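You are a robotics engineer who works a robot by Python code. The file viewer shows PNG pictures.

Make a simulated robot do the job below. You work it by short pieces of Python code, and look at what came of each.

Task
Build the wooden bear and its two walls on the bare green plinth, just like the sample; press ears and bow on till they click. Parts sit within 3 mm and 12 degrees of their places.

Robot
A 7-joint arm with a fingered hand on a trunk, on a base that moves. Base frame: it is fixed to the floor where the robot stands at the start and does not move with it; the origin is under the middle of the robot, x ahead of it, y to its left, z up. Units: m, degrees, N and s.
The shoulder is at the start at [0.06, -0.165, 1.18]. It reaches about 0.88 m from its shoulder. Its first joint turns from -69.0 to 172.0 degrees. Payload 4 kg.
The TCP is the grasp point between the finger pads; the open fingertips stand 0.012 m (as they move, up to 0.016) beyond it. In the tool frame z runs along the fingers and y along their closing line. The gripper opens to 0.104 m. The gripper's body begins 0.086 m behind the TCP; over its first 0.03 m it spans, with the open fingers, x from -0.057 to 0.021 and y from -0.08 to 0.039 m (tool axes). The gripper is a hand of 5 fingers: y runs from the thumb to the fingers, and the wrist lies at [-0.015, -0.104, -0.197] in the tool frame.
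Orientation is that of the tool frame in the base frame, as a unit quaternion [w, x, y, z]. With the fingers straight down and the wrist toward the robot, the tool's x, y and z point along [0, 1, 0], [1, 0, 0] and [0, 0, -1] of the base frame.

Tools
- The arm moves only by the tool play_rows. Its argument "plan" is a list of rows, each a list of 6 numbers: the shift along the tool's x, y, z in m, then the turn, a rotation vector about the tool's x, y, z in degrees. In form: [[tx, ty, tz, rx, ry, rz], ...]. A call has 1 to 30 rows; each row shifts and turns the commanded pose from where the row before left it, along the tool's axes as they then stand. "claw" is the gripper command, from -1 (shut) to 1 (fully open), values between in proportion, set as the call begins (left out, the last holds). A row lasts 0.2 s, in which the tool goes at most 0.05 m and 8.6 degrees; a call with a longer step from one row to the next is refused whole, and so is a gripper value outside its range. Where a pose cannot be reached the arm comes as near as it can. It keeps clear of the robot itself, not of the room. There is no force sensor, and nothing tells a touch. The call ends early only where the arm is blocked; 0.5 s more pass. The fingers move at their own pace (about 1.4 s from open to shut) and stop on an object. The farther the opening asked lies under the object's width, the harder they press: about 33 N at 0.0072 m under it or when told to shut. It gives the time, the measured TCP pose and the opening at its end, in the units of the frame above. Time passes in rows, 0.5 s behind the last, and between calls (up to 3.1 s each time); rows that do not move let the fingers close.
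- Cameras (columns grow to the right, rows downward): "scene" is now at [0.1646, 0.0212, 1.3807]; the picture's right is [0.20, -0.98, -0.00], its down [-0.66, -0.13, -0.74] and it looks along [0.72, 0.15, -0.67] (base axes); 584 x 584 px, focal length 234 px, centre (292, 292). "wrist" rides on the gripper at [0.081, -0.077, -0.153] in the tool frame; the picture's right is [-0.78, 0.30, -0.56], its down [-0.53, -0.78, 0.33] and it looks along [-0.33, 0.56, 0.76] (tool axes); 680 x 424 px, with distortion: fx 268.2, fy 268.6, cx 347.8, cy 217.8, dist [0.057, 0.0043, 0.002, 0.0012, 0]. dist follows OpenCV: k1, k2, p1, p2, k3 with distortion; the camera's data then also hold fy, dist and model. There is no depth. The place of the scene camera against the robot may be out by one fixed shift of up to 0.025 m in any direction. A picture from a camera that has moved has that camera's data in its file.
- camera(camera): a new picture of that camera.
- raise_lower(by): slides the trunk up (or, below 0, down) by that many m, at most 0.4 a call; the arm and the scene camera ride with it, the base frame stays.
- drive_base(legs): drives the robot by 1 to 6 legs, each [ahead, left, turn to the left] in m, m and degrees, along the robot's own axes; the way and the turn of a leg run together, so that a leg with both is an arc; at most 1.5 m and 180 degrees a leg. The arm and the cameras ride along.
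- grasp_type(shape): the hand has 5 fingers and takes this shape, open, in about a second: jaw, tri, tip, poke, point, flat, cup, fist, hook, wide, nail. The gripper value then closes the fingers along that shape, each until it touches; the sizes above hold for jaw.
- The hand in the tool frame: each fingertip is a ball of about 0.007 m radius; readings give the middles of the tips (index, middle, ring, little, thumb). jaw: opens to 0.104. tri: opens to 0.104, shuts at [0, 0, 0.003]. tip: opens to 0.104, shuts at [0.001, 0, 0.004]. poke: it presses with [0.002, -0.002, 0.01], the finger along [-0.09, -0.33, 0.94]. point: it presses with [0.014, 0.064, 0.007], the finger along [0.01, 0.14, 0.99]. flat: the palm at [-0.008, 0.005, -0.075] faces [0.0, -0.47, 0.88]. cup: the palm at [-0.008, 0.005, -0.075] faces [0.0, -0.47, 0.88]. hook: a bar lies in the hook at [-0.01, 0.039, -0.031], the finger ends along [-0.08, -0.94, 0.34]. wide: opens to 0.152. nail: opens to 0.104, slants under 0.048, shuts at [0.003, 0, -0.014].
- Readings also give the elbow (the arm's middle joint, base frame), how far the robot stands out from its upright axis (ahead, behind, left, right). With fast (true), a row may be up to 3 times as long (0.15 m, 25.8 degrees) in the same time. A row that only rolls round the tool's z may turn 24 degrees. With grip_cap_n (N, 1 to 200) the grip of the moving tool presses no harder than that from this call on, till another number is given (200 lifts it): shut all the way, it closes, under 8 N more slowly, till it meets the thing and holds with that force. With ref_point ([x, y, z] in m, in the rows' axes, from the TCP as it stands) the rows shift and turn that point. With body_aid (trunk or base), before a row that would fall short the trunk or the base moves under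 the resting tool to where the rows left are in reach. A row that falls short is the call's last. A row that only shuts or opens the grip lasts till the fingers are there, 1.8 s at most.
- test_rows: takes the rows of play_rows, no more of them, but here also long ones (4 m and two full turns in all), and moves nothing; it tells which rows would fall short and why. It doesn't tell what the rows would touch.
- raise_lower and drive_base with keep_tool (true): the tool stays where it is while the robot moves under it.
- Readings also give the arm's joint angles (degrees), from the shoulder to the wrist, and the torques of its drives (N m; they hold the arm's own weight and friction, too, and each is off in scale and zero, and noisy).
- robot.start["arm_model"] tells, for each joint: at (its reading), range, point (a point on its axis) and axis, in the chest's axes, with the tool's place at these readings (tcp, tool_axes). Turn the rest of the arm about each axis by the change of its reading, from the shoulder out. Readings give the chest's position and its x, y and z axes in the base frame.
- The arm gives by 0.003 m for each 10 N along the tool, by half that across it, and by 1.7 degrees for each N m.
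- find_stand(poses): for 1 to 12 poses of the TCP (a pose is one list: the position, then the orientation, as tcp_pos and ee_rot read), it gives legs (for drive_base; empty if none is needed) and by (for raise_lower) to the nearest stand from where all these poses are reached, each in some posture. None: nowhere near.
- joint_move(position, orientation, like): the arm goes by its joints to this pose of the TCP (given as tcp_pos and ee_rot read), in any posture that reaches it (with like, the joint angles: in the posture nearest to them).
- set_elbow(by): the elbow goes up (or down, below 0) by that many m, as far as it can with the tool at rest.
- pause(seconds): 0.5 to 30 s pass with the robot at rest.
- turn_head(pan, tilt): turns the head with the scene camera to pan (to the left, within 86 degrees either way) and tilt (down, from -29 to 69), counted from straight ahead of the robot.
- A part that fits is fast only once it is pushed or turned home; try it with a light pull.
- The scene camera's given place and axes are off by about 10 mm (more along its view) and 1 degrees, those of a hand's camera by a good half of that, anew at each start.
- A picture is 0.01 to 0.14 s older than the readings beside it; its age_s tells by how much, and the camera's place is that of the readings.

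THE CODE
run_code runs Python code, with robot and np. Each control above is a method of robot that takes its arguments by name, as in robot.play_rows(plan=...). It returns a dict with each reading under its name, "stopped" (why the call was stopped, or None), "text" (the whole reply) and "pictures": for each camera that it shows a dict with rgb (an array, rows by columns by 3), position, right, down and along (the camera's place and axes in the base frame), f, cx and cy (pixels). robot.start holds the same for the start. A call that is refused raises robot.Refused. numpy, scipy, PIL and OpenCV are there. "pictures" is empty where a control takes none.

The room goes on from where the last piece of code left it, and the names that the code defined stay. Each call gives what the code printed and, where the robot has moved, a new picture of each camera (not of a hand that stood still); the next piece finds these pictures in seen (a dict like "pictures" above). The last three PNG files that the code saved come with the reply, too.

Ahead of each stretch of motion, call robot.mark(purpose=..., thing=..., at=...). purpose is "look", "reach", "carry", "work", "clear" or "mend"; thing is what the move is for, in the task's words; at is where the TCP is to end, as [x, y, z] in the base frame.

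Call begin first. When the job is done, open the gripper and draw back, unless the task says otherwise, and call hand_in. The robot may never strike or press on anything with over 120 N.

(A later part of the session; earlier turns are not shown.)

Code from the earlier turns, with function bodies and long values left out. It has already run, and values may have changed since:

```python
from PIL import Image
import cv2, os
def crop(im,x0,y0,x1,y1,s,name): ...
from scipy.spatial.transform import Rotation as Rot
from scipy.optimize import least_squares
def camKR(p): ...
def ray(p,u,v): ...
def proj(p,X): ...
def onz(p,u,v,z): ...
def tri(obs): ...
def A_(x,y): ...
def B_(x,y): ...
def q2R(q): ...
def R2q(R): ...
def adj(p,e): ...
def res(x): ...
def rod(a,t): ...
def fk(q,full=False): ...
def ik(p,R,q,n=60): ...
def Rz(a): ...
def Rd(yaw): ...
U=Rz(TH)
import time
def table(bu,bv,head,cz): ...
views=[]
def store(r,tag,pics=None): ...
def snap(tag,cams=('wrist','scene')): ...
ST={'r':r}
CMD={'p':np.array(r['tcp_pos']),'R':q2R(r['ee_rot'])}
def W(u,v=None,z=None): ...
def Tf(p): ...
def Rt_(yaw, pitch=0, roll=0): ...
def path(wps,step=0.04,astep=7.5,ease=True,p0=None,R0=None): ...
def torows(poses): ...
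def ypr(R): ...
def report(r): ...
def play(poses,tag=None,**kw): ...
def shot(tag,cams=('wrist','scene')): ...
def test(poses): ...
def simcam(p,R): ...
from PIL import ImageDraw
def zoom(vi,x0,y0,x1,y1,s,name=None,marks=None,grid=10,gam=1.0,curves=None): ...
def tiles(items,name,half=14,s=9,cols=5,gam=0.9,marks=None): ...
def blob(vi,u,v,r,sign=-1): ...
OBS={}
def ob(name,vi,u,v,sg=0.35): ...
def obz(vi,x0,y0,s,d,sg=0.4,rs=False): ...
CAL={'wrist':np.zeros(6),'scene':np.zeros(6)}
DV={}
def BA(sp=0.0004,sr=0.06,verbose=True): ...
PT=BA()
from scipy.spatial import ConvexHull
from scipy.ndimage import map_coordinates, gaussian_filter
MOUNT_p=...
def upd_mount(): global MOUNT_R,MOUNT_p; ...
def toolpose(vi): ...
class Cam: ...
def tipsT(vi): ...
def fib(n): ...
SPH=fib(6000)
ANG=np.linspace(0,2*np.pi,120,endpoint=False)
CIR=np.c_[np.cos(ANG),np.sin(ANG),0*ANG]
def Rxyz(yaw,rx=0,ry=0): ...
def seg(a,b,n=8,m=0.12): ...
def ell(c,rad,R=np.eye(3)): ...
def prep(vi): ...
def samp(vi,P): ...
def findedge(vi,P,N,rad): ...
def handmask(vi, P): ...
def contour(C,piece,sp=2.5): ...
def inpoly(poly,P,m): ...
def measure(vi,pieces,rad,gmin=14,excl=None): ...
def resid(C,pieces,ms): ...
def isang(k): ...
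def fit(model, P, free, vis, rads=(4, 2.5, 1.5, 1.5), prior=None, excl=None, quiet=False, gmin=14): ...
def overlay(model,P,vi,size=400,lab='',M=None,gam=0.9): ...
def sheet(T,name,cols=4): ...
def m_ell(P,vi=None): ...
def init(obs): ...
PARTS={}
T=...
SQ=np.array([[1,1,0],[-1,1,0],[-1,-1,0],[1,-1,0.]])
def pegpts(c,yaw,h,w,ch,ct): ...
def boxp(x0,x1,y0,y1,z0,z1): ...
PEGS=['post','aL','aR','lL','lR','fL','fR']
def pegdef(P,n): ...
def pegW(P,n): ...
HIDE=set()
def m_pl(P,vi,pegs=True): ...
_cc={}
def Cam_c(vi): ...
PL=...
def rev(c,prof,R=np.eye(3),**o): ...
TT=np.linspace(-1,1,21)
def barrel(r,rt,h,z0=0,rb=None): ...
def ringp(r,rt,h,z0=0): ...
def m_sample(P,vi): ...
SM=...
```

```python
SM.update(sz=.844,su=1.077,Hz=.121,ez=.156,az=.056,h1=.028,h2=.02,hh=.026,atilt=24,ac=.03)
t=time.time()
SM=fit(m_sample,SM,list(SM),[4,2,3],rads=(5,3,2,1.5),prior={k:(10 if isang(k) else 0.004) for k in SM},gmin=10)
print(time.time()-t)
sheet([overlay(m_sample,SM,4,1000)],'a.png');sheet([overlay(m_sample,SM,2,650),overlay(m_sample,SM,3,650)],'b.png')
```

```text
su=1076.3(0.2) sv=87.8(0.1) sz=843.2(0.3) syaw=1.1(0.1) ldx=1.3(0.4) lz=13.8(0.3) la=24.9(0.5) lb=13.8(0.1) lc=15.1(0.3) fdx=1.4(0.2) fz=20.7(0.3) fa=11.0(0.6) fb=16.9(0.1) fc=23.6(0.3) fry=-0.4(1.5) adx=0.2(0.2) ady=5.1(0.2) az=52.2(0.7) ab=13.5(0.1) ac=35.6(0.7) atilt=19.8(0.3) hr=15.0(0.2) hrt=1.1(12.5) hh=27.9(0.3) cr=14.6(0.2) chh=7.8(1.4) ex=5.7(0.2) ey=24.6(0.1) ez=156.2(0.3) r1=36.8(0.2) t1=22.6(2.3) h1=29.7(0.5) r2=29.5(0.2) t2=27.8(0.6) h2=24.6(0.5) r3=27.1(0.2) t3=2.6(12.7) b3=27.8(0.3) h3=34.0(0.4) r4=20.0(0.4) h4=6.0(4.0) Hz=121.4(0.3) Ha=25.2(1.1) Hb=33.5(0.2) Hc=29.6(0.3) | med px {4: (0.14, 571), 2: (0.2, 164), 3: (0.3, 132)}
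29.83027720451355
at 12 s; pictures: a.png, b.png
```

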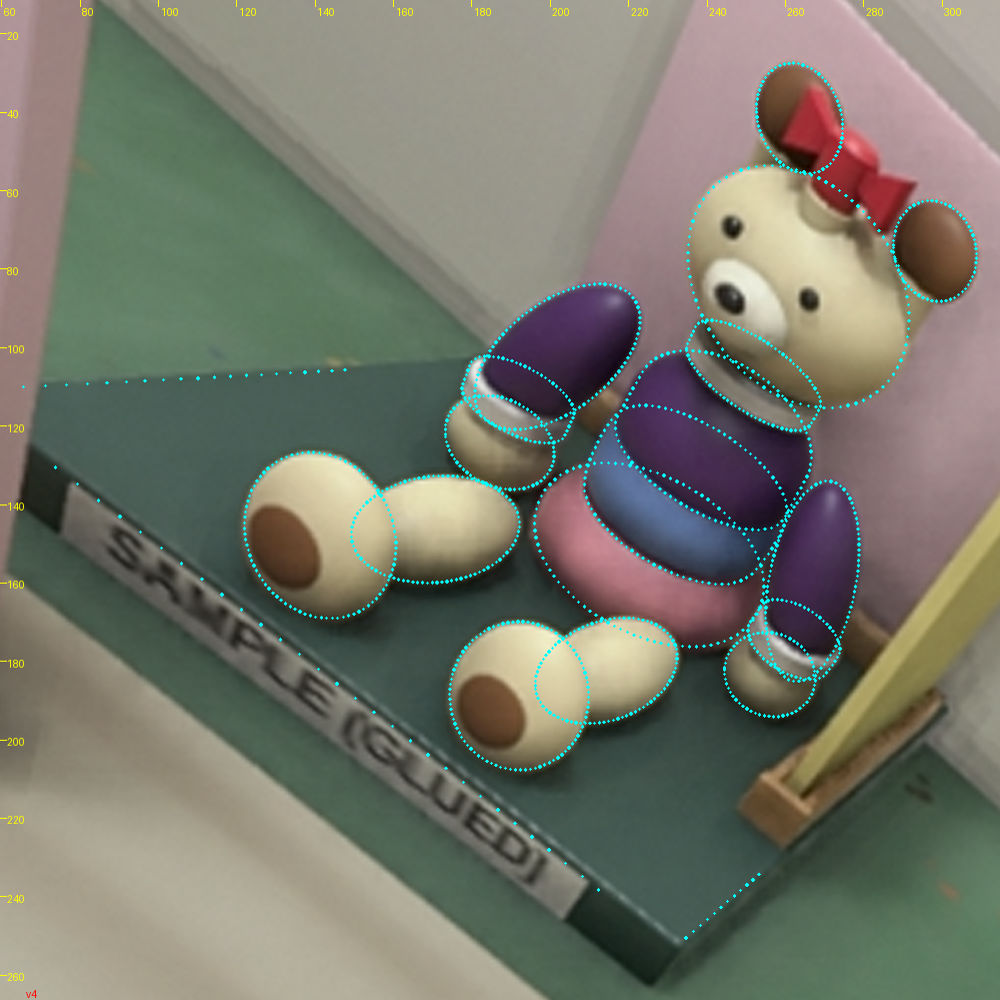

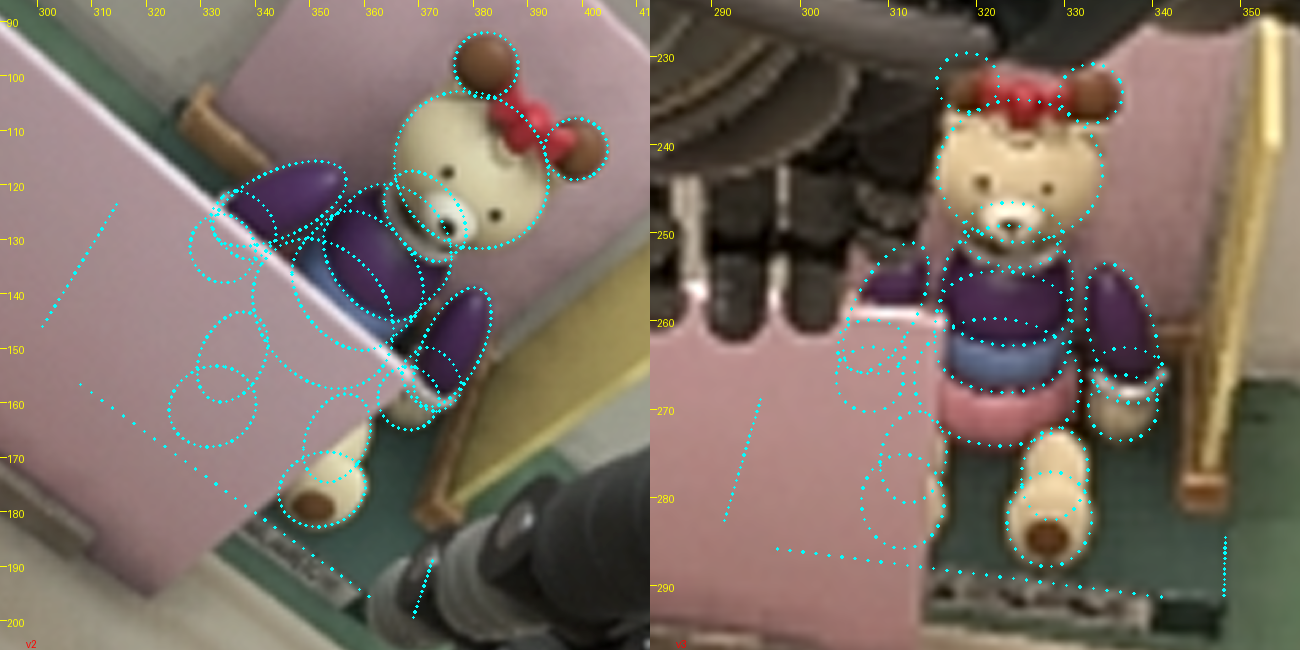

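```python
def holelines(c,R,w,n=4,**o):
    X=(SQ*w/2)@R.T+c
    return [('line',seg(X[j],X[(j+1)%4],n,0.25),dict(top=1,w=1.3,**o)) for j in range(4)]
def m_round(P,vi=None):
    # u,v,z = middle of the TOP face
    c=np.array([P['u'],P['v'],P['z']]);R=Rxyz(0,P.get('rx',0),P.get('ry',0))@Rxyz(P['yaw']);k=P['kind'];h=P['h']
    if k=='disc': pr=[(P['r'],-h),(P['r'],0)]
    elif k=='ring': pr=ringp(P['r'],P['rt'],h,-h)
    elif k=='ball': pr=barrel(P['r'],P['rt'],h,-h,P.get('rb'))
    elif k=='dome':
        z=np.linspace(-h,0,25);pr=list(zip(P['r']*np.sqrt(np.clip(1-((z+P['zc'])/P['c'])**2,1e-4,1)),z))
    pc=[rev(c,pr,R)]+holelines(c,R,P['hole'])
    if k=='disc' or P.get('rim'): pc.append(('loop',(CIR*(P['r'] if k=='disc' else P['rt']))@R.T+c,dict(top=1,w=0.7)))
    return pc
def holeyaw(P,vis):
    best=[]
    for y in range(-45,45,3):
        Q=dict(P,yaw=y);s=0
        for vi in vis:
            g=np.mgrid[-1:1:9j,-1:1:9j].reshape(2,-1).T*P['hole']*0.47
            X=np.c_[g,0*g[:,0]]@Rxyz(y).T+[P['u'],P['v'],P['z']];s+=samp(vi,Cam(vi)(X)).sum()
        best.append((s,y))
    return min(best)[1]
PT['handR']=W(init([(6,412.5,337),(7,401.7,277.8)]))
T=[]
for n,d,free,vis in [('pink',dict(kind='ring',r=.037,rt=.027,h=.027,hole=.012,rim=1),'r rt h',[1,2,3,7]),('blue',dict(kind='ring',r=.0295,rt=.026,h=.024,hole=.012),'r rt h',[1,2,3,7]),
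  ('chest',dict(kind='dome',r=.027,zc=.024,c=.027,h=.034,hole=.012),'r zc c h',[1,6,7,3]),('collar',dict(kind='disc',r=.02,h=.008,hole=.012),'r h',[1,6,7]),
  ('cuffL',dict(kind='disc',r=.016,h=.008,hole=.008),'r h',[1,2,7]),('cuffR',dict(kind='disc',r=.016,h=.008,hole=.008),'r h',[1,6,7]),
  ('handL',dict(kind='ball',r=.015,rt=.009,h=.023,hole=.008),'r rt h',[1,2,4,7]),('handR',dict(kind='ball',r=.015,rt=.009,h=.023,hole=.008),'',[6,7,3])]:
    c=Tf(PT[n]);P=dict(u=c[0],v=c[1],z=c[2],yaw=0,**d);P['yaw']=holeyaw(P,[v for v in vis if views[v]['cam']=='wrist']);print(n)
    PARTS[n]=fit(m_round,P,'u v z yaw hole '+free,vis,rads=(3,2,1.5,1.2),prior=dict(h=.004,rt=.004))
    T+=[overlay(m_round,PARTS[n],vi,330,n) for vi in ([1,4] if n=='handL' else vis[:2])]
sheet(T,'a.png',4)
```

```text
pink
  u=784.3(0.2) v=170.6(0.1) z=868.3(0.2) yaw=-33.8(1.8) hole=10.6(0.1) r=35.0(0.1) rt=29.3(0.1) h=25.5(0.3) | med px {1: (0.12, 126), 2: (0.12, 113), 3: (0.14, 60), 7: (0.15, 64)}
blue
  u=657.0(0.2) v=44.1(0.1) z=865.5(0.3) yaw=34.8(1.9) hole=10.6(0.1) r=29.9(0.1) rt=26.7(0.2) h=25.8(0.5) | med px {1: (0.08, 80), 2: (0.11, 58), 3: (0.16, 34), 7: (0.13, 33)}
chest
  u=861.9(0.3) v=-158.1(0.1) z=875.8(0.3) yaw=-24.3(3.1) hole=10.4(0.2) r=29.1(0.1) zc=24.2(0.3) c=28.1(0.5) h=32.7(0.3) | med px {1: (0.07, 43), 6: (0.08, 72), 7: (0.1, 26), 3: (0.1, 28)}
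collar
  u=798.5(0.5) v=-240.5(0.2) z=851.5(0.5) yaw=-25.2(4.9) hole=10.5(0.3) r=20.8(0.1) h=0.5(0.2) | med px {1: (0.07, 57), 6: (0.12, 108), 7: (0.06, 39)}
cuffL
  u=633.8(0.1) v=155.0(0.1) z=849.8(0.2) yaw=4.6(6.4) hole=6.5(0.3) r=14.7(0.1) h=0.6(0.3) | med px {1: (0.16, 88), 2: (0.11, 74), 7: (0.12, 38)}
cuffR
  u=882.7(0.8) v=-239.0(0.2) z=852.4(0.6) yaw=6.3(26.8) hole=6.8(1.3) r=14.8(1.4) h=0.8(0.3) | med px {1: (0.07, 39), 6: (0.1, 58), 7: (0.12, 24)}
handL
  u=831.1(0.1) v=-7.7(0.1) z=865.1(0.3) yaw=-36.1(1.4) hole=6.8(0.1) r=15.3(0.0) rt=10.0(0.3) h=22.5(0.3) | med px {1: (0.23, 26), 2: (0.45, 21), 4: (0.07, 106), 7: (0.26, 17)}
handR
  u=634.8(3.7) v=-411.4(5.2) z=863.1(6.4) yaw=37.1(4.0) hole=8.1(1.7) | med px {7: (0.14, 18), 3: (0.34, 25)}
at 12 s; pictures: a.png
```

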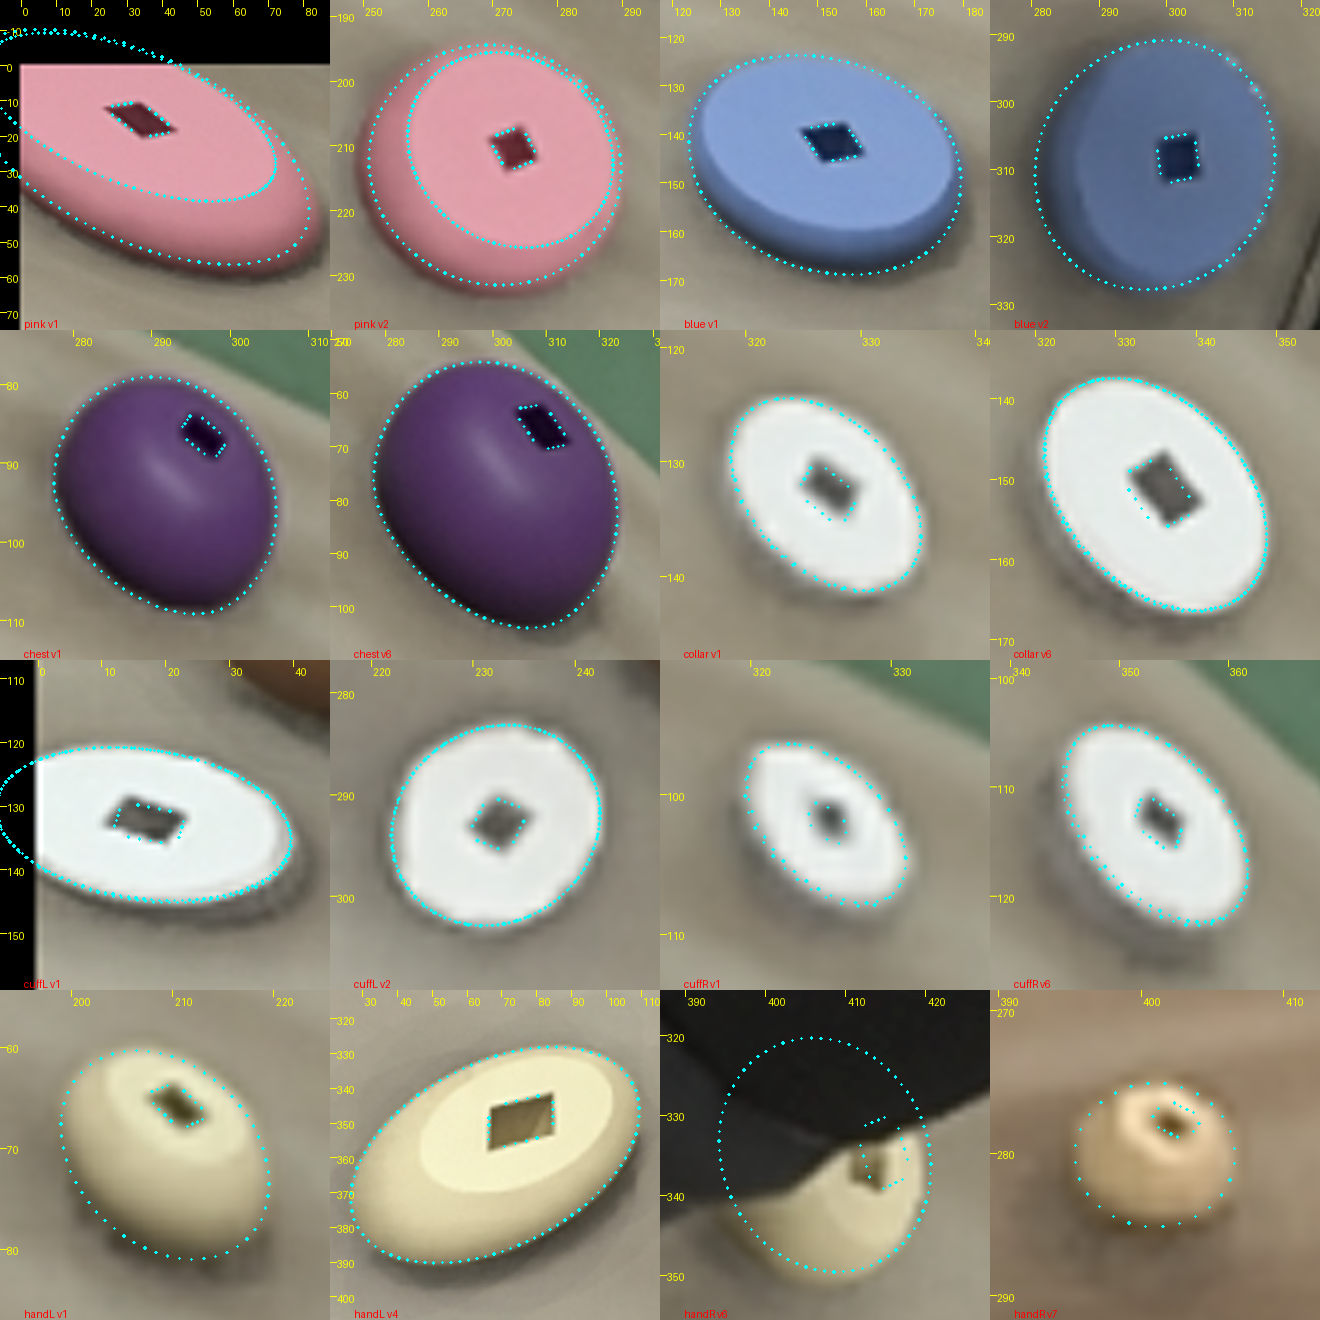

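```python
C=Cam(6);p,R=toolpose(6);print(p,ypr(U@R))
def ontoolx(vi,u,v,x):
    C=Cam(vi);p,R=toolpose(vi);c=R.T@(C.c-p);r=R.T@C.ray(u,v);return c+r*(x-c[0])/r[0]
for n,u,v,x in [('idx DIP',369,187,.016),('idx PIP',387,179,.018),('idx base',432,175,.016),('ring PIP/DIP',423,231,-.018),('ring mid',438,228,-.02),('thumb IP',335,335,.009),('thumb MCP',392,312,.005),('thumb base',455,270,.008),('palm edge1',423,195,.02),('palm edge2',440,222,.018),('palm edge3',470,240,.018)]:
    print(n,ontoolx(6,u,v,x))
def tri2(*obs):
    A=np.zeros((3,3));b=np.zeros(3)
    for vi,u,v in obs:
        C=Cam(vi);r=C.ray(u,v);M=np.eye(3)-np.outer(r,r);A+=M;b+=M@C.c
    return np.linalg.solve(A,b)
for n,o_ in [('idx DIP',((6,369,187),(7,351.5,253))),('idx PIP',((6,387,179),(7,354,248))),('thumb IP',((6,335,335),(7,373,282.5)))]:
    print(n,R.T@(tri2(*o_)-p))
```

```text
[ 0.6262 -0.2677  0.9423] [ 0.1193 -0.0831 -0.0519]
idx DIP [ 0.016   0.0561 -0.0136]
idx PIP [ 0.018   0.0467 -0.0394]
idx base [ 0.016   0.0264 -0.0785]
ring PIP/DIP [-0.018   0.0255 -0.0425]
ring mid [-0.02    0.0253 -0.0529]
thumb IP [ 0.009  -0.0517 -0.0194]
thumb MCP [ 0.005  -0.0402 -0.0562]
thumb base [ 0.008  -0.0275 -0.0907]
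palm edge1 [ 0.02    0.0087 -0.0793]
palm edge2 [ 0.018  -0.0107 -0.0899]
palm edge3 [ 0.018  -0.0241 -0.1039]
idx DIP [ 0.0162  0.0551 -0.0155]
idx PIP [ 0.0124  0.0568 -0.031 ]
thumb IP [ 0.0127 -0.0534 -0.027 ]
at 12 s; pictures: none, as the robot has not moved
```

```python
from scipy.spatial import cKDTree
def chain(pts_,rs,d=0.003):
    out=[]
    for a,b,ra,rb in zip(pts_[:-1],pts_[1:],rs[:-1],rs[1:]):
        a=np.array(a);b=np.array(b);n=max(2,int(np.linalg.norm(b-a)/d));t=np.linspace(0,1,n)[:,None];out.append(np.c_[a*(1-t)+b*t,ra*(1-t)+rb*t])
    return np.concatenate(out)
def handS(shape,w):
    y=w/2+0.007;S_=[]
    act={'tri':[.008,-.009],'tip':[.001],'jaw':[.006,-.011,-.027]}[shape];xs=[.010,-.009,-.027,-.046]
    for i,x in enumerate(xs):
        if i<len(act):
            yd=y+max(0,.058-y)*0.25;yp=max(.047,y-0.01)
            S_.append(chain([(act[i],y,.004),(act[i]*.7+x*.3,yd,-.015),(x,yp,-.039),(x,.022,-.082)],[.007,.008,.009,.01]))
        else: S_.append(chain([(x,.022,-.082),(x,.025,-.041),(x,.001,-.036),(x+.004,-.008,-.053)],[.01,.009,.008,.007]))
    S_.append(chain([(0,-y,.003),(0,-y-max(0,.055-y)*.3+.004,-.02),(0,-max(.034,y*.7),-.056),(-.003,-.03,-.095)],[.0075,.009,.011,.016]))
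    for x in np.linspace(-.043,.008,6): S_.append(chain([(x,.022,-.084),(x,-.06,-.126)],[.0145,.0145],.006))
    S_.append(chain([(-.015,-.06,-.145),(-.015,-.104,-.197)],[.036,.05],.01));S_.append(chain([(.085,-.085,-.163),(.02,-.1,-.19)],[.024,.012],.01))
    return np.concatenate(S_)
ZB=0.841
def O_(x,y,z=0): return np.array([PL['pu'],PL['pv'],PL['pz']])+Rxyz(PL['pyaw'])@np.array([x,y,z])
def boxcloud(x0,x1,y0,y1,z0,z1,d=0.002):
    g=np.stack(np.meshgrid(*[np.linspace(a,b,max(2,int((b-a)/d)+1)) for a,b in((x0,x1),(y0,y1),(z0,z1))]),-1).reshape(-1,3)
    return g[(np.isclose(g,[x0,y0,z0])|np.isclose(g,[x1,y1,z1])).any(1)]
def plc(X): return X@Rxyz(PL['pyaw']).T+O_(0,0)
S2=fib(1500)
BUILT={'post':plc(boxcloud(-.005,.005,-.005,.005,0,.117)),'slotB':plc(boxcloud(.049,.067,-.09,.099,0,.018)),'slotS':plc(boxcloud(-.06,.047,-.103,-.086,0,.018))}
for n in PEGS[1:]:
    c,_,h,*_r=pegdef(PL,n);BUILT[n]=plc(boxcloud(-.003,.003,-.003,.003,0,h)+c)
FIN={}
for s,sn in((1,'L'),(-1,'R')):
    FIN['leg'+sn]=plc(S2*[.025,.014,.015]+[-.06,s*.03,.014]);FIN['foot'+sn]=plc(S2*[.011,.017,.0235]+[-.099,s*.03,.021])
    FIN['hand'+sn]=plc(S2*[.0153,.0153,.0153]+[-.008,s*.056,.012]);FIN['cuff'+sn]=plc(np.r_[CIR*.015+[-.008,s*.056,.024],CIR*.015+[-.008,s*.056,.033]])
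    FIN['arm'+sn]=plc((S2*[.0135,.0135,.0356])@Rxyz(0,s*20).T+[-.008,s*.051,.052]);FIN['ear'+sn]=plc(S2*[.007,.0125,.0125]+[.005,s*.0246,.156])
FIN['pink']=plc(rev([0,0,0],ringp(.037,.029,.028))[1]);FIN['blue']=plc(rev([0,0,0],ringp(.03,.026,.025,.028))[1]);FIN['chest']=plc(S2*[.029,.029,.027]+[0,0,.063]);FIN['collar']=plc(rev([0,0,0],[(.021,.087),(.021,.096)])[1])
FIN['head']=plc(np.r_[S2*[.028,.0335,.029]+[0,0,.121],S2*.01+[-.028,0,.118]]);FIN['bow']=plc(boxcloud(-.02,-.008,-.02,.02,.15,.168))
def RT(yaw,pitch=0,roll=0): return U.T@Rt_(yaw,pitch,roll)
def clearance(shape,w,p,R,obst,floor=None):
    Sx=handS(shape,w);X=Sx[:,:3]@R.T+p;out={}
    for k,o_ in obst.items(): out[k]=(cKDTree(o_).query(X)[0]-Sx[:,3]).min()
    if floor is not None: out['floor']=(X[:,2]-Sx[:,3]).min()-floor
    k=min(out,key=out.get);return out[k],k
def reach(p,R):
    r_=ST['r'];Cc=np.array(r_['chest axes']).T;cp=np.array(r_['chest position']);best=None
    for q in (r_['joint angles'],[60,20,-40,80,-100,70,-90]):
        q,e=ik(Cc.T@(W(p)-cp),Cc.T@U@R,q)
        if e<1e-3: return True
    return False
for name,shape,w,pos,skip,extra in [('handL','tip',.04,O_(-.008,.056,.015),'aL',[]),('cuffL','tip',.04,O_(-.008,.056,.033),'aL',[]),('armL','tip',.037,O_(-.008,.051,.055),'aL',['pink']),('armL late','tip',.037,O_(-.008,.051,.055),'aL',['pink','blue','chest','collar']),('armL tri','tri',.037,O_(-.008,.051,.055),'aL',['pink'])]:
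    print(name);ob_={k:v for k,v in BUILT.items() if k!=skip};ob_.update({k:FIN[k] for k in extra})
    for roll in(0,-15,-25,-35):
        print(roll,[(y,int(1000*c),k) for y in(-90,-60,-30,-15,0,15,30,45) for c,k in [clearance(shape,w,pos,RT(y,0,roll),ob_)]])
print(RT(0,0,-25)[:,2])
```

```text
handL
0 [(-90, -4, 'post'), (-60, 8, 'post'), (-30, -8, 'post'), (-15, -10, 'post'), (0, -6, 'post'), (15, -7, 'post'), (30, -9, 'post'), (45, -7, 'post')]
-15 [(-90, 0, 'post'), (-60, 9, 'post'), (-30, 0, 'post'), (-15, 3, 'post'), (0, 7, 'post'), (15, 9, 'post'), (30, 14, 'post'), (45, 14, 'post')]
-25 [(-90, 2, 'post'), (-60, 11, 'post'), (-30, 8, 'post'), (-15, 12, 'post'), (0, 15, 'slotB'), (15, 17, 'post'), (30, 17, 'lL'), (45, 18, 'lL')]
-35 [(-90, 4, 'post'), (-60, 13, 'post'), (-30, 10, 'slotB'), (-15, 10, 'slotB'), (0, 13, 'slotB'), (15, 19, 'slotB'), (30, 17, 'lL'), (45, 17, 'lL')]
cuffL
0 [(-90, -4, 'post'), (-60, 8, 'post'), (-30, -8, 'post'), (-15, -10, 'post'), (0, -5, 'post'), (15, -1, 'post'), (30, 3, 'post'), (45, 8, 'post')]
-15 [(-90, 0, 'post'), (-60, 10, 'post'), (-30, 0, 'post'), (-15, 3, 'post'), (0, 7, 'post'), (15, 9, 'post'), (30, 14, 'post'), (45, 19, 'post')]
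-25 [(-90, 2, 'post'), (-60, 11, 'post'), (-30, 8, 'post'), (-15, 12, 'post'), (0, 16, 'post'), (15, 17, 'post'), (30, 20, 'post'), (45, 25, 'post')]
-35 [(-90, 4, 'post'), (-60, 13, 'post'), (-30, 17, 'post'), (-15, 22, 'post'), (0, 24, 'slotB'), (15, 24, 'lL'), (30, 24, 'lL'), (45, 27, 'lL')]
armL
0 [(-90, -8, 'post'), (-60, 8, 'post'), (-30, -5, 'post'), (-15, -8, 'post'), (0, -7, 'post'), (15, -6, 'post'), (30, 0, 'post'), (45, 8, 'post')]
-15 [(-90, -3, 'post'), (-60, 8, 'post'), (-30, -4, 'post'), (-15, -1, 'post'), (0, 2, 'post'), (15, 4, 'post'), (30, 9, 'post'), (45, 14, 'post')]
-25 [(-90, 0, 'post'), (-60, 7, 'post'), (-30, 3, 'post'), (-15, 7, 'post'), (0, 11, 'post'), (15, 12, 'post'), (30, 15, 'post'), (45, 19, 'pink')]
-35 [(-90, 1, 'post'), (-60, 8, 'post'), (-30, 12, 'post'), (-15, 17, 'post'), (0, 21, 'post'), (15, 21, 'post'), (30, 21, 'pink'), (45, 19, 'pink')]
armL late
0 [(-90, -8, 'post'), (-60, -7, 'chest'), (-30, -6, 'collar'), (-15, -8, 'collar'), (0, -7, 'post'), (15, -6, 'collar'), (30, -4, 'collar'), (45, 0, 'collar')]
-15 [(-90, -8, 'chest'), (-60, -6, 'chest'), (-30, -4, 'post'), (-15, -1, 'collar'), (0, -1, 'collar'), (15, -1, 'collar'), (30, -1, 'collar'), (45, 4, 'collar')]
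-25 [(-90, -7, 'collar'), (-60, -6, 'blue'), (-30, 3, 'post'), (-15, 4, 'collar'), (0, 3, 'collar'), (15, 4, 'collar'), (30, 5, 'collar'), (45, 4, 'blue')]
-35 [(-90, -7, 'chest'), (-60, -6, 'blue'), (-30, 3, 'blue'), (-15, 10, 'blue'), (0, 12, 'collar'), (15, 12, 'collar'), (30, 10, 'blue'), (45, 4, 'blue')]
armL tri
0 [(-90, -8, 'post'), (-60, -5, 'post'), (-30, -5, 'post'), (-15, -8, 'post'), (0, -7, 'post'), (15, -6, 'post'), (30, 0, 'post'), (45, 8, 'post')]
-15 [(-90, -7, 'post'), (-60, 3, 'post'), (-30, -4, 'post'), (-15, -1, 'post'), (0, 2, 'post'), (15, 4, 'post'), (30, 9, 'post'), (45, 14, 'post')]
-25 [(-90, -7, 'post'), (-60, 7, 'post'), (-30, 3, 'post'), (-15, 7, 'post'), (0, 11, 'post'), (15, 12, 'post'), (30, 15, 'post'), (45, 19, 'pink')]
-35 [(-90, -7, 'post'), (-60, 8, 'post'), (-30, 12, 'post'), (-15, 17, 'post'), (0, 21, 'post'), (15, 21, 'post'), (30, 21, 'pink'), (45, 19, 'pink')]
[ 0.     -0.4226 -0.9063]
at 12 s; pictures: none, as the robot has not moved
```

```python
from scipy.special import ndtr
def holefit(P,vi,quiet=False,ret=False):
    C=Cam(vi);im=views[vi]['p']['rgb'].astype(float).mean(2);c0=np.array([P['u'],P['v'],P['z']]);R0=Rxyz(0,P.get('rx',0),P.get('ry',0))
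    rr_=min(P['hole']*1.15,P.get('rt',1)*0.95 if P['kind']=='ball' else 1)
    poly=C((CIR*rr_)@R0.T+c0);x0,y0=np.floor(poly.min(0)).astype(int);x1,y1=np.ceil(poly.max(0)).astype(int)
    G=np.mgrid[max(x0,0):min(x1+1,im.shape[1]),max(y0,0):min(y1+1,im.shape[0])].reshape(2,-1).T.astype(float);G=G[inpoly(poly,G,0)];G=G[~handmask(vi,G)] if (~handmask(vi,G)).mean()>0.7 else G
    I=im[G[:,1].astype(int),G[:,0].astype(int)];g0=G-G.mean(0)
    def f(x):
        q=C((SQ*x[3]/2000)@(R0@Rxyz(x[2])).T+c0+R0@[x[0]/1000,x[1]/1000,0]);cov=1;m=q.mean(0)
        for j in range(4):
            t=q[(j+1)%4]-q[j];n=np.array([t[1],-t[0]])/np.linalg.norm(t);n*=np.sign((m-q[j])@n);cov=cov*ndtr((G-q[j])@n/abs(x[4]))
        A=np.c_[1-cov,cov,(1-cov)[:,None]*g0*0.1,cov[:,None]*g0*0.1];co=np.linalg.solve(A.T@A+np.diag([1e-6,1e-6,.05,.05,.3,.3]),A.T@I)
        return np.r_[A@co-I,(x[3]-P['hole']*1000)*5,(x[4]-0.6)*20]
    o=min((least_squares(f,[0,0,y,P['hole']*1000,0.6],x_scale=[1,1,10,1,.3]) for y in(-30,0,30)),key=lambda o:o.cost)
    x=o.x;sd=np.sqrt(np.diag(np.linalg.pinv(o.jac.T@o.jac))*2*o.cost/len(I));yaw=(x[2]-P['yaw']+45)%90-45+P['yaw']
    if not quiet: print(f'  hole v{vi}: du={x[0]:.2f} dv={x[1]:.2f} yaw={yaw:.1f}({sd[2]:.1f}) size={x[3]:.2f} blur={x[4]:.2f} rms={np.sqrt(2*o.cost/len(I)):.1f} n={len(I)}')
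    return (yaw,sd[2],c0+R0@[x[0]/1000,x[1]/1000,0])
PARTS['handR'].update(zip('uvz',Cam(6).onz(413,336.5,0.865)));PARTS['handR']['hole']=0.007
for n,vis in dict(pink=[1,2],blue=[1,2],chest=[1,6],collar=[1,6],cuffL=[1,2],cuffR=[1,6],handL=[1,4],handR=[7]).items():
    print(n);a=np.array([holefit(PARTS[n],vi)[:2] for vi in vis]);PARTS[n]['yaw']=float((a[:,0]/a[:,1]**2).sum()/(1/a[:,1]**2).sum())
c=Cam(7).onz(438.5,287.5,0.866);print(c,Cam(7).onz(443,297.5,0.866))
PARTS['head']=fit(m_ell,dict(u=c[0],v=c[1],z=c[2],a=.028,b=.0335,c=.029,yaw=0),'u v z',[7,0,6],prior=dict(z=.002))
PARTS['footR']=fit(m_ell,dict(PARTS['footR'],a=.011,b=.017,c=.0235,z=.862),'u v yaw',[1,2,6,3,0])
PARTS['legR']=fit(m_ell,dict(PARTS['legR'],a=.025,b=.0135,c=.0145,z=.855),'u v yaw',[7,3,0])
PARTS['legL']=fit(m_ell,dict(PARTS['legL'],a=.025,b=.0135,c=.0145,z=.855),'u v yaw',[2,7,3,0])
zoom(6,380,300,520,424,8,'a.png')
```

```text
pink
  hole v1: du=0.04 dv=-0.03 yaw=-33.4(0.1) size=10.58 blur=0.48 rms=3.3 n=443
  hole v2: du=0.00 dv=0.11 yaw=-33.3(0.5) size=10.54 blur=0.42 rms=3.9 n=129
blue
  hole v1: du=0.01 dv=-0.02 yaw=34.6(0.2) size=10.55 blur=0.49 rms=3.6 n=286
  hole v2: du=0.08 dv=0.05 yaw=33.2(0.4) size=10.53 blur=0.42 rms=2.6 n=157
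chest
  hole v1: du=0.01 dv=0.14 yaw=-22.1(0.8) size=10.13 blur=0.48 rms=2.3 n=80
  hole v6: du=0.07 dv=0.00 yaw=-22.1(0.3) size=10.42 blur=0.52 rms=2.1 n=201
collar
  hole v1: du=1.94 dv=-0.70 yaw=-22.0(1.0) size=10.07 blur=0.47 rms=5.1 n=66
  hole v6: du=1.81 dv=-0.63 yaw=-20.7(0.3) size=10.49 blur=0.47 rms=4.1 n=197
cuffL
  hole v1: du=0.73 dv=0.59 yaw=-10.0(0.3) size=6.72 blur=0.46 rms=5.8 n=220
  hole v2: du=0.27 dv=-0.14 yaw=-9.0(0.8) size=6.60 blur=0.54 rms=4.4 n=79
cuffR
  hole v1: du=1.18 dv=-0.51 yaw=20.0(5.2) size=6.79 blur=0.42 rms=7.7 n=25
  hole v6: du=1.08 dv=-0.09 yaw=4.8(1.3) size=6.23 blur=0.46 rms=4.0 n=57
handL
  hole v1: du=-0.18 dv=-0.07 yaw=-32.2(1.2) size=6.53 blur=0.47 rms=4.9 n=61
  hole v4: du=0.01 dv=-0.01 yaw=-35.8(0.1) size=6.87 blur=0.42 rms=4.5 n=933
handR
  hole v7: du=1.64 dv=-0.86 yaw=-6.7(10.3) size=6.25 blur=0.40 rms=8.4 n=18
[ 0.5761 -0.4883  0.866 ] [ 0.5436 -0.4799  0.866 ]
  u=580.8(0.2) v=-492.5(0.9) z=861.8(0.7) | med px {7: (0.58, 30), 0: (0.5, 24), 6: (0.13, 40)}
  u=777.5(0.2) v=-385.8(0.3) yaw=7.5(2.3) | med px {1: (0.06, 18), 6: (0.22, 12), 3: (0.2, 19), 0: (0.26, 13)}
  u=525.7(0.3) v=-409.0(0.2) yaw=-7.2(1.1) | med px {7: (0.14, 20), 3: (0.14, 34), 0: (0.48, 17)}
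  u=636.0(0.2) v=205.2(0.2) yaw=28.3(0.9) | med px {2: (0.36, 36), 7: (0.34, 19), 3: (0.31, 18), 0: (0.36, 17)}
at 12 s; pictures: a.png
```

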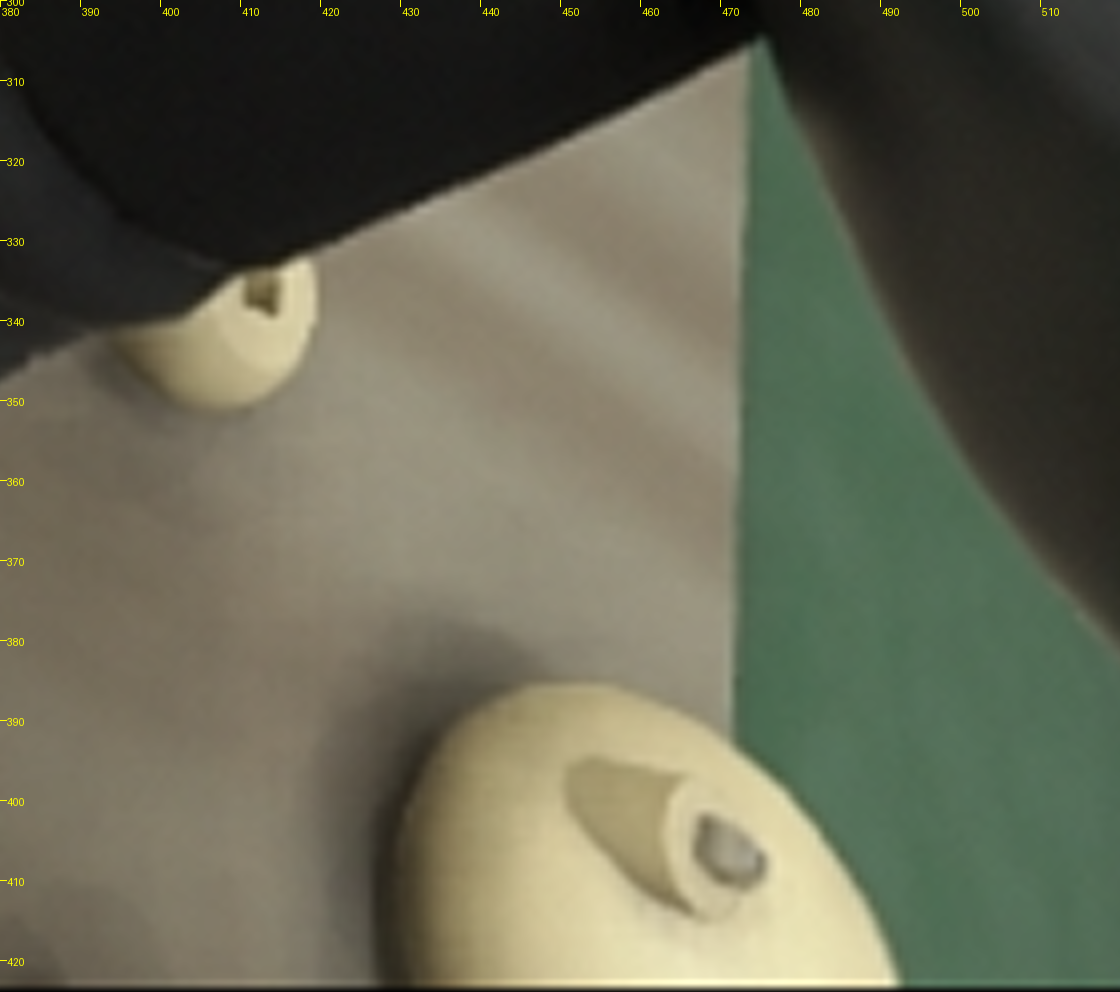

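```python
def rebase(vi=None):
    vi=max(i for i,v in enumerate(views) if v['cam']=='wrist') if vi is None else vi
    p,R=toolpose(vi);CMD['p'],CMD['R']=W(p),U@R;return p,R
def claw(w): return float(np.clip(2*w/0.103-1,-1,1))
def TP(wps,**kw): return path([(W(p),U@R) for p,R in wps],**kw)
def shotw(tag):
    rr=robot.camera(camera='wrist');store(ST['r'],tag,rr['pictures']);vi=len(views)-1
    p,R=toolpose(vi);print('   cam-tcp',p,ypr(U@R).round(2),'err mm',((p-Tf(CMD['p']))*1000).round(1),'deg',np.degrees(Rot.from_matrix(R@(U.T@CMD['R']).T).as_rotvec()).round(2));rebase(vi);return vi
def go(wps,purpose,thing,tag=None,step=0.04,astep=7.5,ease=True,hold=0,**kw):
    L=TP(wps,step=step,astep=astep,ease=ease);L=L+[L[-1]]*hold
    t_=robot.test_rows(plan=torows(L[:30]))
    if 'every row' not in t_['text']: raise RuntimeError(t_['text'])
    robot.mark(purpose=purpose,thing=thing,at=[float(x) for x in L[-1][0]])
    r=play(L,**kw)
    return shotw(tag or thing)
def shape(s,thing,purpose='reach'):
    robot.mark(purpose=purpose,thing=thing,at=[float(x) for x in CMD['p']])
    r=robot.grasp_type(shape=s);ST['r']=r;print(s,r['width'],r['fingertips'])
UP=np.array([0,0,1.])
def cen(n): return np.array([PARTS[n][k] for k in 'uvz'])
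LOOSE={}
def loose():
    LOOSE.clear()
    for n,P in PARTS.items():
        if n in DONE: continue
        c=cen(n)
        if 'kind' in P: LOOSE[n]=rev(c,[(P['r'],-z) for z in np.linspace(0,c[2]-ZB,6)])[1]
        else: LOOSE[n]=(S2*[P['a'],P['b'],P['c']])@Rxyz(P['yaw'],P.get('rx',0)).T+c
    if 'head' not in DONE: LOOSE['studs']=boxcloud(-.02,.012,-.03,.03,.02,.042)+cen('head')
    if 'bow' not in DONE: LOOSE['bow']=boxcloud(.716,.73,-.29,-.248,ZB,.86)
    if 'pwall' not in DONE: LOOSE['pwall']=boxcloud(.89,.9,.097,.275,ZB,1.02,.004)
    if 'ywall' not in DONE: LOOSE['ywall']=boxcloud(.885,.9,-.49,-.385,ZB,1.02,.004)
    return LOOSE
DONE=[]
def obst(*skip): return {k:v for k,v in {**BUILT,**loose(),**{n:FIN[n] for n in DONE if n in FIN}}.items() if k not in skip}
def pathclear(wps,shape_,w,skip=(),held=None):
    ob_=obst(*skip);tr=cKDTree(np.concatenate(list(ob_.values())));lab=np.concatenate([[k]*len(v) for k,v in ob_.items()]);Sx=handS(shape_,w)
    if held is not None: Sx=np.r_[Sx,held]
    best=(9,None,None)
    for i,(p,R) in enumerate(TP(wps,step=0.01,astep=3)):
        X=Sx[:,:3]@(U.T@R).T+Tf(p);d,j=tr.query(X);d=d-Sx[:,3];k=d.argmin()
        if d[k]<best[0]: best=(round(d[k]*1000,1)/1000,str(lab[j[k]]),Tf(p).round(3))
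    print('clearance',best);return best[0]
upd_mount();print(MOUNT_p)
rebase(6);c=cen('handR');print(c)
g=np.array([c[0],c[1],0.857])
wps=[(g+[0,0.03,0.07],RT(-25)),(g+UP*0.035,RT(-30))]
pathclear(wps+[(g,RT(-30))],'tip',0.05,['handR'])
print(clearance('tip',.045,O_(-.008,-.056,.016),RT(-20),obst('aR')))
shape('tip','right hand ball')
vi=go(wps,'reach','right hand ball',claw=claw(0.048))
print(ST['r']['fingertips'])
P=dict(PARTS['handL'],u=c[0],v=c[1],yaw=0)
P=fit(m_round,P,'u v z',[vi],rads=(6,4,2));holefit(P,vi);overlay(m_round,P,vi,600,M=fit.M).save('a.png')
```

```text
[ 0.0823 -0.0776 -0.1535]
[ 0.6312 -0.4074  0.865 ]
clearance (np.float64(0.0141), 'studs', array([ 0.631, -0.407,  0.857]))
(np.float64(0.013845903172685813), 'slotS')
tip 0.0975 [[-0.0002, 0.0591, 0.0024], [-0.0085, -0.0033, -0.0452], [-0.0248, -0.0071, -0.0557], [-0.0362, -0.0087, -0.0601], [0.0003, -0.0595, 0.0016]]
t 14.6 stopped None | tcp(table) [ 0.6303 -0.4086  0.8907] ypr [-30.27  -0.31  -0.34] | meas-cmd mm [-1.  -1.2 -1.3] deg [-0.14  0.44 -0.27] | w 0.0466 q [70.4, 90.4, -96.3, 113.3, -140.6, 51.4, -102.5]
view 8 right hand ball wrist
   cam-tcp [ 0.6302 -0.4076  0.8906] [-30.11  -0.24  -0.18] err mm [-1.  -0.3 -1.4] deg [-0.04  0.3  -0.11]
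[[-0.0004, 0.0311, 0.0039], [-0.0084, -0.0047, -0.0467], [-0.025, -0.0073, -0.0553], [-0.0376, -0.0083, -0.0618], [-0.0003, -0.0313, 0.0017]]
  u=631.6(0.1) v=-410.0(0.4) z=862.4(0.6) | med px {8: (0.17, 64)}
  hole v8: du=-0.01 dv=0.04 yaw=7.6(0.2) size=6.91 blur=0.47 rms=2.8 n=262
at 15 s; pictures: scene, wrist, a.png
```

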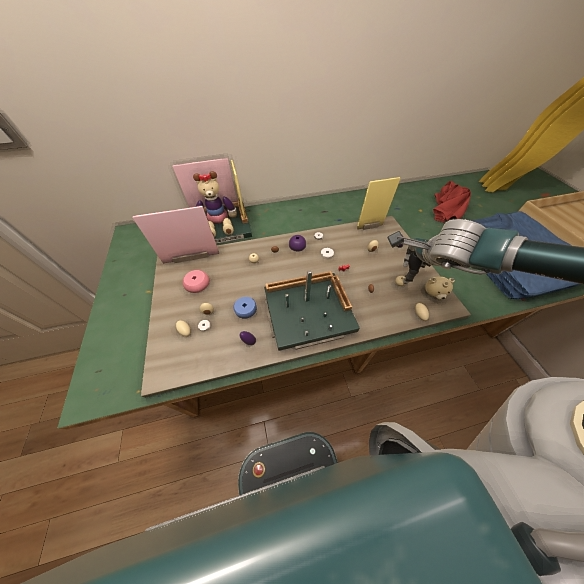

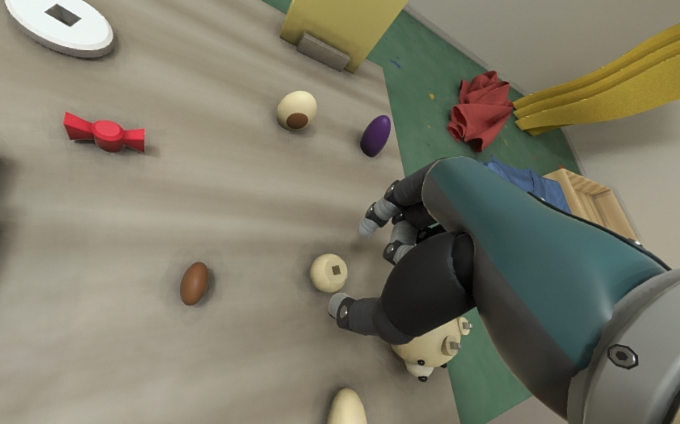

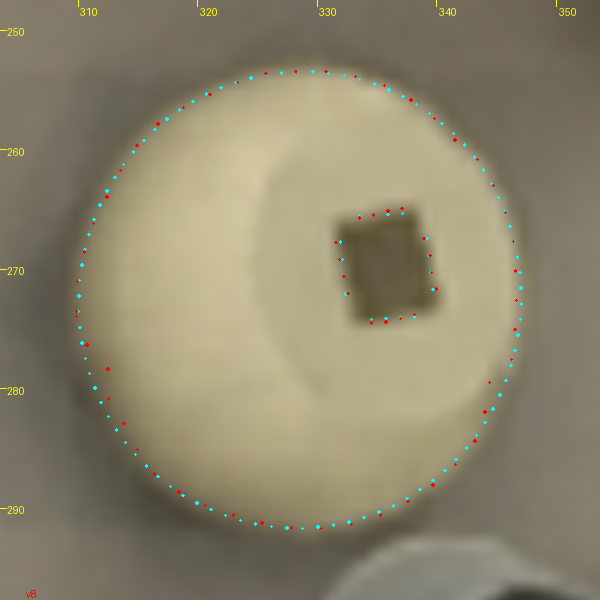

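```python
OBJ={}
def reg(n,model,P,free,vis,prior=None): OBJ[n]=dict(model=model,P=dict(P),free=free.split() if isinstance(free,str) else list(free),vis=list(vis),prior=prior or {},P0=dict(P))
def joint(rads=(2,1.5,1.2),sp=0.00015,sr=0.02,verbose=True):
    vs=sorted({v for o in OBJ.values() for v in o['vis']});n=12+6*len(vs);off={}
    for k,o in OBJ.items(): off[k]=n;n+=len(o['free'])
    cs=np.array([.001]*3+[.001745]*3)
    for vi in vs: DV.setdefault(vi,np.zeros(6))
    for rad in rads:
        _cc.clear()
        M={(k,vi):measure(vi,o['model'](o['P'],vi),rad,10) for k,o in OBJ.items() for vi in o['vis']}
        for it in range(2):
            H=np.zeros((n,n));g=np.zeros(n);stat={}
            def pri(i,val,s): H[i,i]+=1/s**2;g[i]+=val/s**2
            for j in range(6):
                pri(j,CAL['wrist'][j]/cs[j],5 if j<3 else 6);pri(6+j,CAL['scene'][j]/cs[j],18 if j<3 else 10)
                for a,vi in enumerate(vs): pri(12+6*a+j,DV[vi][j]/cs[j],(sp*1000 if j<3 else sr*10)*(1 if views[vi]['cam']=='wrist' else 3))
            for k,o in OBJ.items():
                sc=np.array([2. if isang(f) else .001 for f in o['free']])
                for j,f in enumerate(o['free']): pri(off[k]+j,(o['P'][f]-o['P0'][f])/sc[j],o['prior'].get(f,15*sc[j])/sc[j])
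                for vi in o['vis']:
                    m=M[(k,vi)]
                    if not m: continue
                    wr_=views[vi]['cam']=='wrist';e=CAL[views[vi]['cam']]+DV[vi];C=Cam(vi,e);pc=o['model'](o['P'],vi);r=resid(C,pc,m)
                    Jc=np.array([(resid(Cam(vi,e+np.eye(6)[j]*cs[j]*.05),pc,m)-r)/.05 for j in range(6)]).T
                    Jo=np.array([(resid(C,o['model'](dict(o['P'],**{f:o['P'][f]+sc[j]*.05}),vi),m)-r)/.05 for j,f in enumerate(o['free'])]).T.reshape(len(r),-1)
                    J=np.c_[Jc,Jc,Jo];idx=np.r_[np.arange(6)+(0 if wr_ else 6),12+6*vs.index(vi)+np.arange(6),off[k]+np.arange(len(sc))]
                    s=0.5 if wr_ else 1.2;w=1/(1+(r/(0.35 if rad<2 else 0.8))**2)/s**2
                    H[np.ix_(idx,idx)]+=J.T@(J*w[:,None]);g[idx]+=J.T@(w*r);stat[(k,vi)]=round(float(np.median(np.abs(r))),2)
            d=-np.linalg.solve(H,g)
            CAL['wrist']=CAL['wrist']+d[:6]*cs;CAL['scene']=CAL['scene']+d[6:12]*cs
            for a,vi in enumerate(vs): DV[vi]=DV[vi]+d[12+6*a:18+6*a]*cs
            for k,o in OBJ.items():
                for j,f in enumerate(o['free']): o['P'][f]=float(o['P'][f]+d[off[k]+j]*(2. if isang(f) else .001))
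    sd=np.sqrt(np.diag(np.linalg.inv(H)));_cc.clear()
    print('wrist',(CAL['wrist'][:3]*1000).round(2),np.degrees(CAL['wrist'][3:]).round(3),'+-',sd[:3].round(2),(sd[3:6]/10).round(3),'scene',(CAL['scene'][:3]*1000).round(1),np.degrees(CAL['scene'][3:]).round(2))
    if verbose:
        print({vi:np.r_[DV[vi][:3]*1000,np.degrees(DV[vi][3:])].round(2).tolist() for vi in vs if views[vi]['cam']=='wrist'})
        for k,o in OBJ.items(): print(k,' '.join(f"{f}={o['P'][f]*(1 if isang(f) else 1000):.1f}" for f in o['free']),{vi:stat.get((k,vi)) for vi in o['vis']})
def m_hole(P,vi=None): return holelines(np.array([P['u'],P['v'],P['z']]),Rxyz(P['yaw']),P['hole'],n=6)
def m_pegs(P,vi):
    pc=m_pl(P,vi)
    return [(p[0],p[1],dict(p[2],occ=1)) if 5<=i and p[0]=='line' and len(p[1])>3 else p for i,p in enumerate(pc)]
def setc(n,c): PARTS[n].update(zip('uvz',map(float,c)))
PARTS['handR']=dict(P,yaw=7.6)
for n,vi_ in(('collar',6),('cuffL',1),('cuffR',6)): setc(n,holefit(PARTS[n],vi_,True)[2])
reg('pl',m_pegs,PL,'pu pv pz pyaw xf yl yr hp wp ctp w ct ax ay ha lx ly hl fx fy hf',[1,2,6])
for n,vis in dict(pink=[1,2],blue=[1,2],collar=[1,6,8],cuffL=[1,2]).items(): reg(n,m_hole,PARTS[n],'u v z yaw hole',vis)
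reg('chest',m_round,PARTS['chest'],'u v z yaw hole r zc c h',[1,6,7])
reg('handL',m_round,PARTS['handL'],'u v z yaw hole r rt h',[1,2,4,7]);reg('handR',m_round,PARTS['handR'],'u v z yaw hole r rt h',[6,8,7],dict(h=.0005,r=.0003,rt=.0005))
for n,vis in dict(earL=[1,2,4,6,7],earR=[1,2,6,8,5],footR=[1,2,6,8],footL=[1,2,7]).items(): reg(n,m_ell,PARTS[n],'u v z a b c yaw',vis)
t=time.time();joint((3,2,1.5,1.2));print(time.time()-t)
zoom(8,310,180,430,340,8,'a.png',gam=0.6,marks=[(Cam(8)(tipsT(8)),'red')]+[(Cam(8)((SPH*.007+x)[contour(Cam(8),ell(x,[.007]*3),2)[0]]),'cyan') for x in tipsT(8)[[0,4]]])
```

```text
wrist [-6.78  3.78 -2.4 ] [-0.165 -0.068 -0.167] +- [0.83 0.72 0.68] [0.037 0.032 0.047] scene [ 5.3 29.   4.1] [ 0.57 -0.19 -0.51]
{1: [0.01, -0.0, 0.01, 0.0, -0.0, -0.01], 2: [0.03, -0.04, 0.02, -0.01, -0.0, 0.0], 4: [-0.05, -0.03, 0.01, -0.0, 0.0, -0.0], 6: [0.02, 0.11, -0.02, 0.01, 0.0, 0.01], 8: [-0.02, -0.03, -0.03, -0.0, 0.0, -0.0]}
pl pu=630.7 pv=-119.7 pz=859.7 pyaw=-0.6 xf=-112.9 yl=104.5 yr=-103.7 hp=117.1 wp=10.0 ctp=1.1 w=5.9 ct=1.1 ax=-8.1 ay=56.2 ha=55.0 lx=-60.3 ly=30.1 hl=14.8 fx=-99.5 fy=30.2 hf=18.0 {1: 0.18, 2: 0.17, 6: 0.08}
pink u=783.3 v=172.3 z=864.5 yaw=-33.7 hole=10.6 {1: 0.03, 2: 0.04}
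blue u=655.5 v=45.8 z=862.2 yaw=34.3 hole=10.6 {1: 0.03, 2: 0.12}
collar u=798.7 v=-240.1 z=847.8 yaw=-21.2 hole=10.9 {1: 0.16, 6: 0.13, 8: 0.07}
cuffL u=632.4 v=156.8 z=847.8 yaw=-10.5 hole=6.7 {1: 0.04, 2: 0.05}
chest u=861.2 v=-156.8 z=871.9 yaw=-23.7 hole=10.5 r=29.2 zc=24.3 c=28.2 h=32.9 {1: 0.05, 6: 0.07, 7: 0.13}
handL u=830.0 v=-6.2 z=861.5 yaw=-36.3 hole=6.8 r=15.3 rt=10.1 h=22.5 {1: 0.35, 2: 0.4, 4: 0.08, 7: 0.33}
handR u=630.6 v=-407.4 z=859.5 yaw=8.4 hole=6.9 r=15.4 rt=9.8 h=22.4 {6: None, 8: 0.12, 7: 0.31}
earL u=853.0 v=-78.9 z=848.6 a=7.1 b=12.8 c=12.6 yaw=-9.7 {1: 0.14, 2: 0.13, 4: 0.06, 6: 0.09, 7: 0.06}
earR u=629.2 v=-312.0 z=846.9 a=7.0 b=12.9 c=12.7 yaw=81.6 {1: 0.17, 2: 0.09, 6: 0.05, 8: 0.05, 5: 0.06}
footR u=777.9 v=-386.4 z=856.3 a=10.9 b=17.1 c=23.8 yaw=8.1 {1: 0.08, 2: None, 6: 0.23, 8: 0.11}
footL u=673.0 v=144.4 z=856.9 a=10.4 b=16.5 c=23.4 yaw=0.0 {1: 0.11, 2: 0.07, 7: 0.18}
10.91814398765564
at 15 s; pictures: a.png
```

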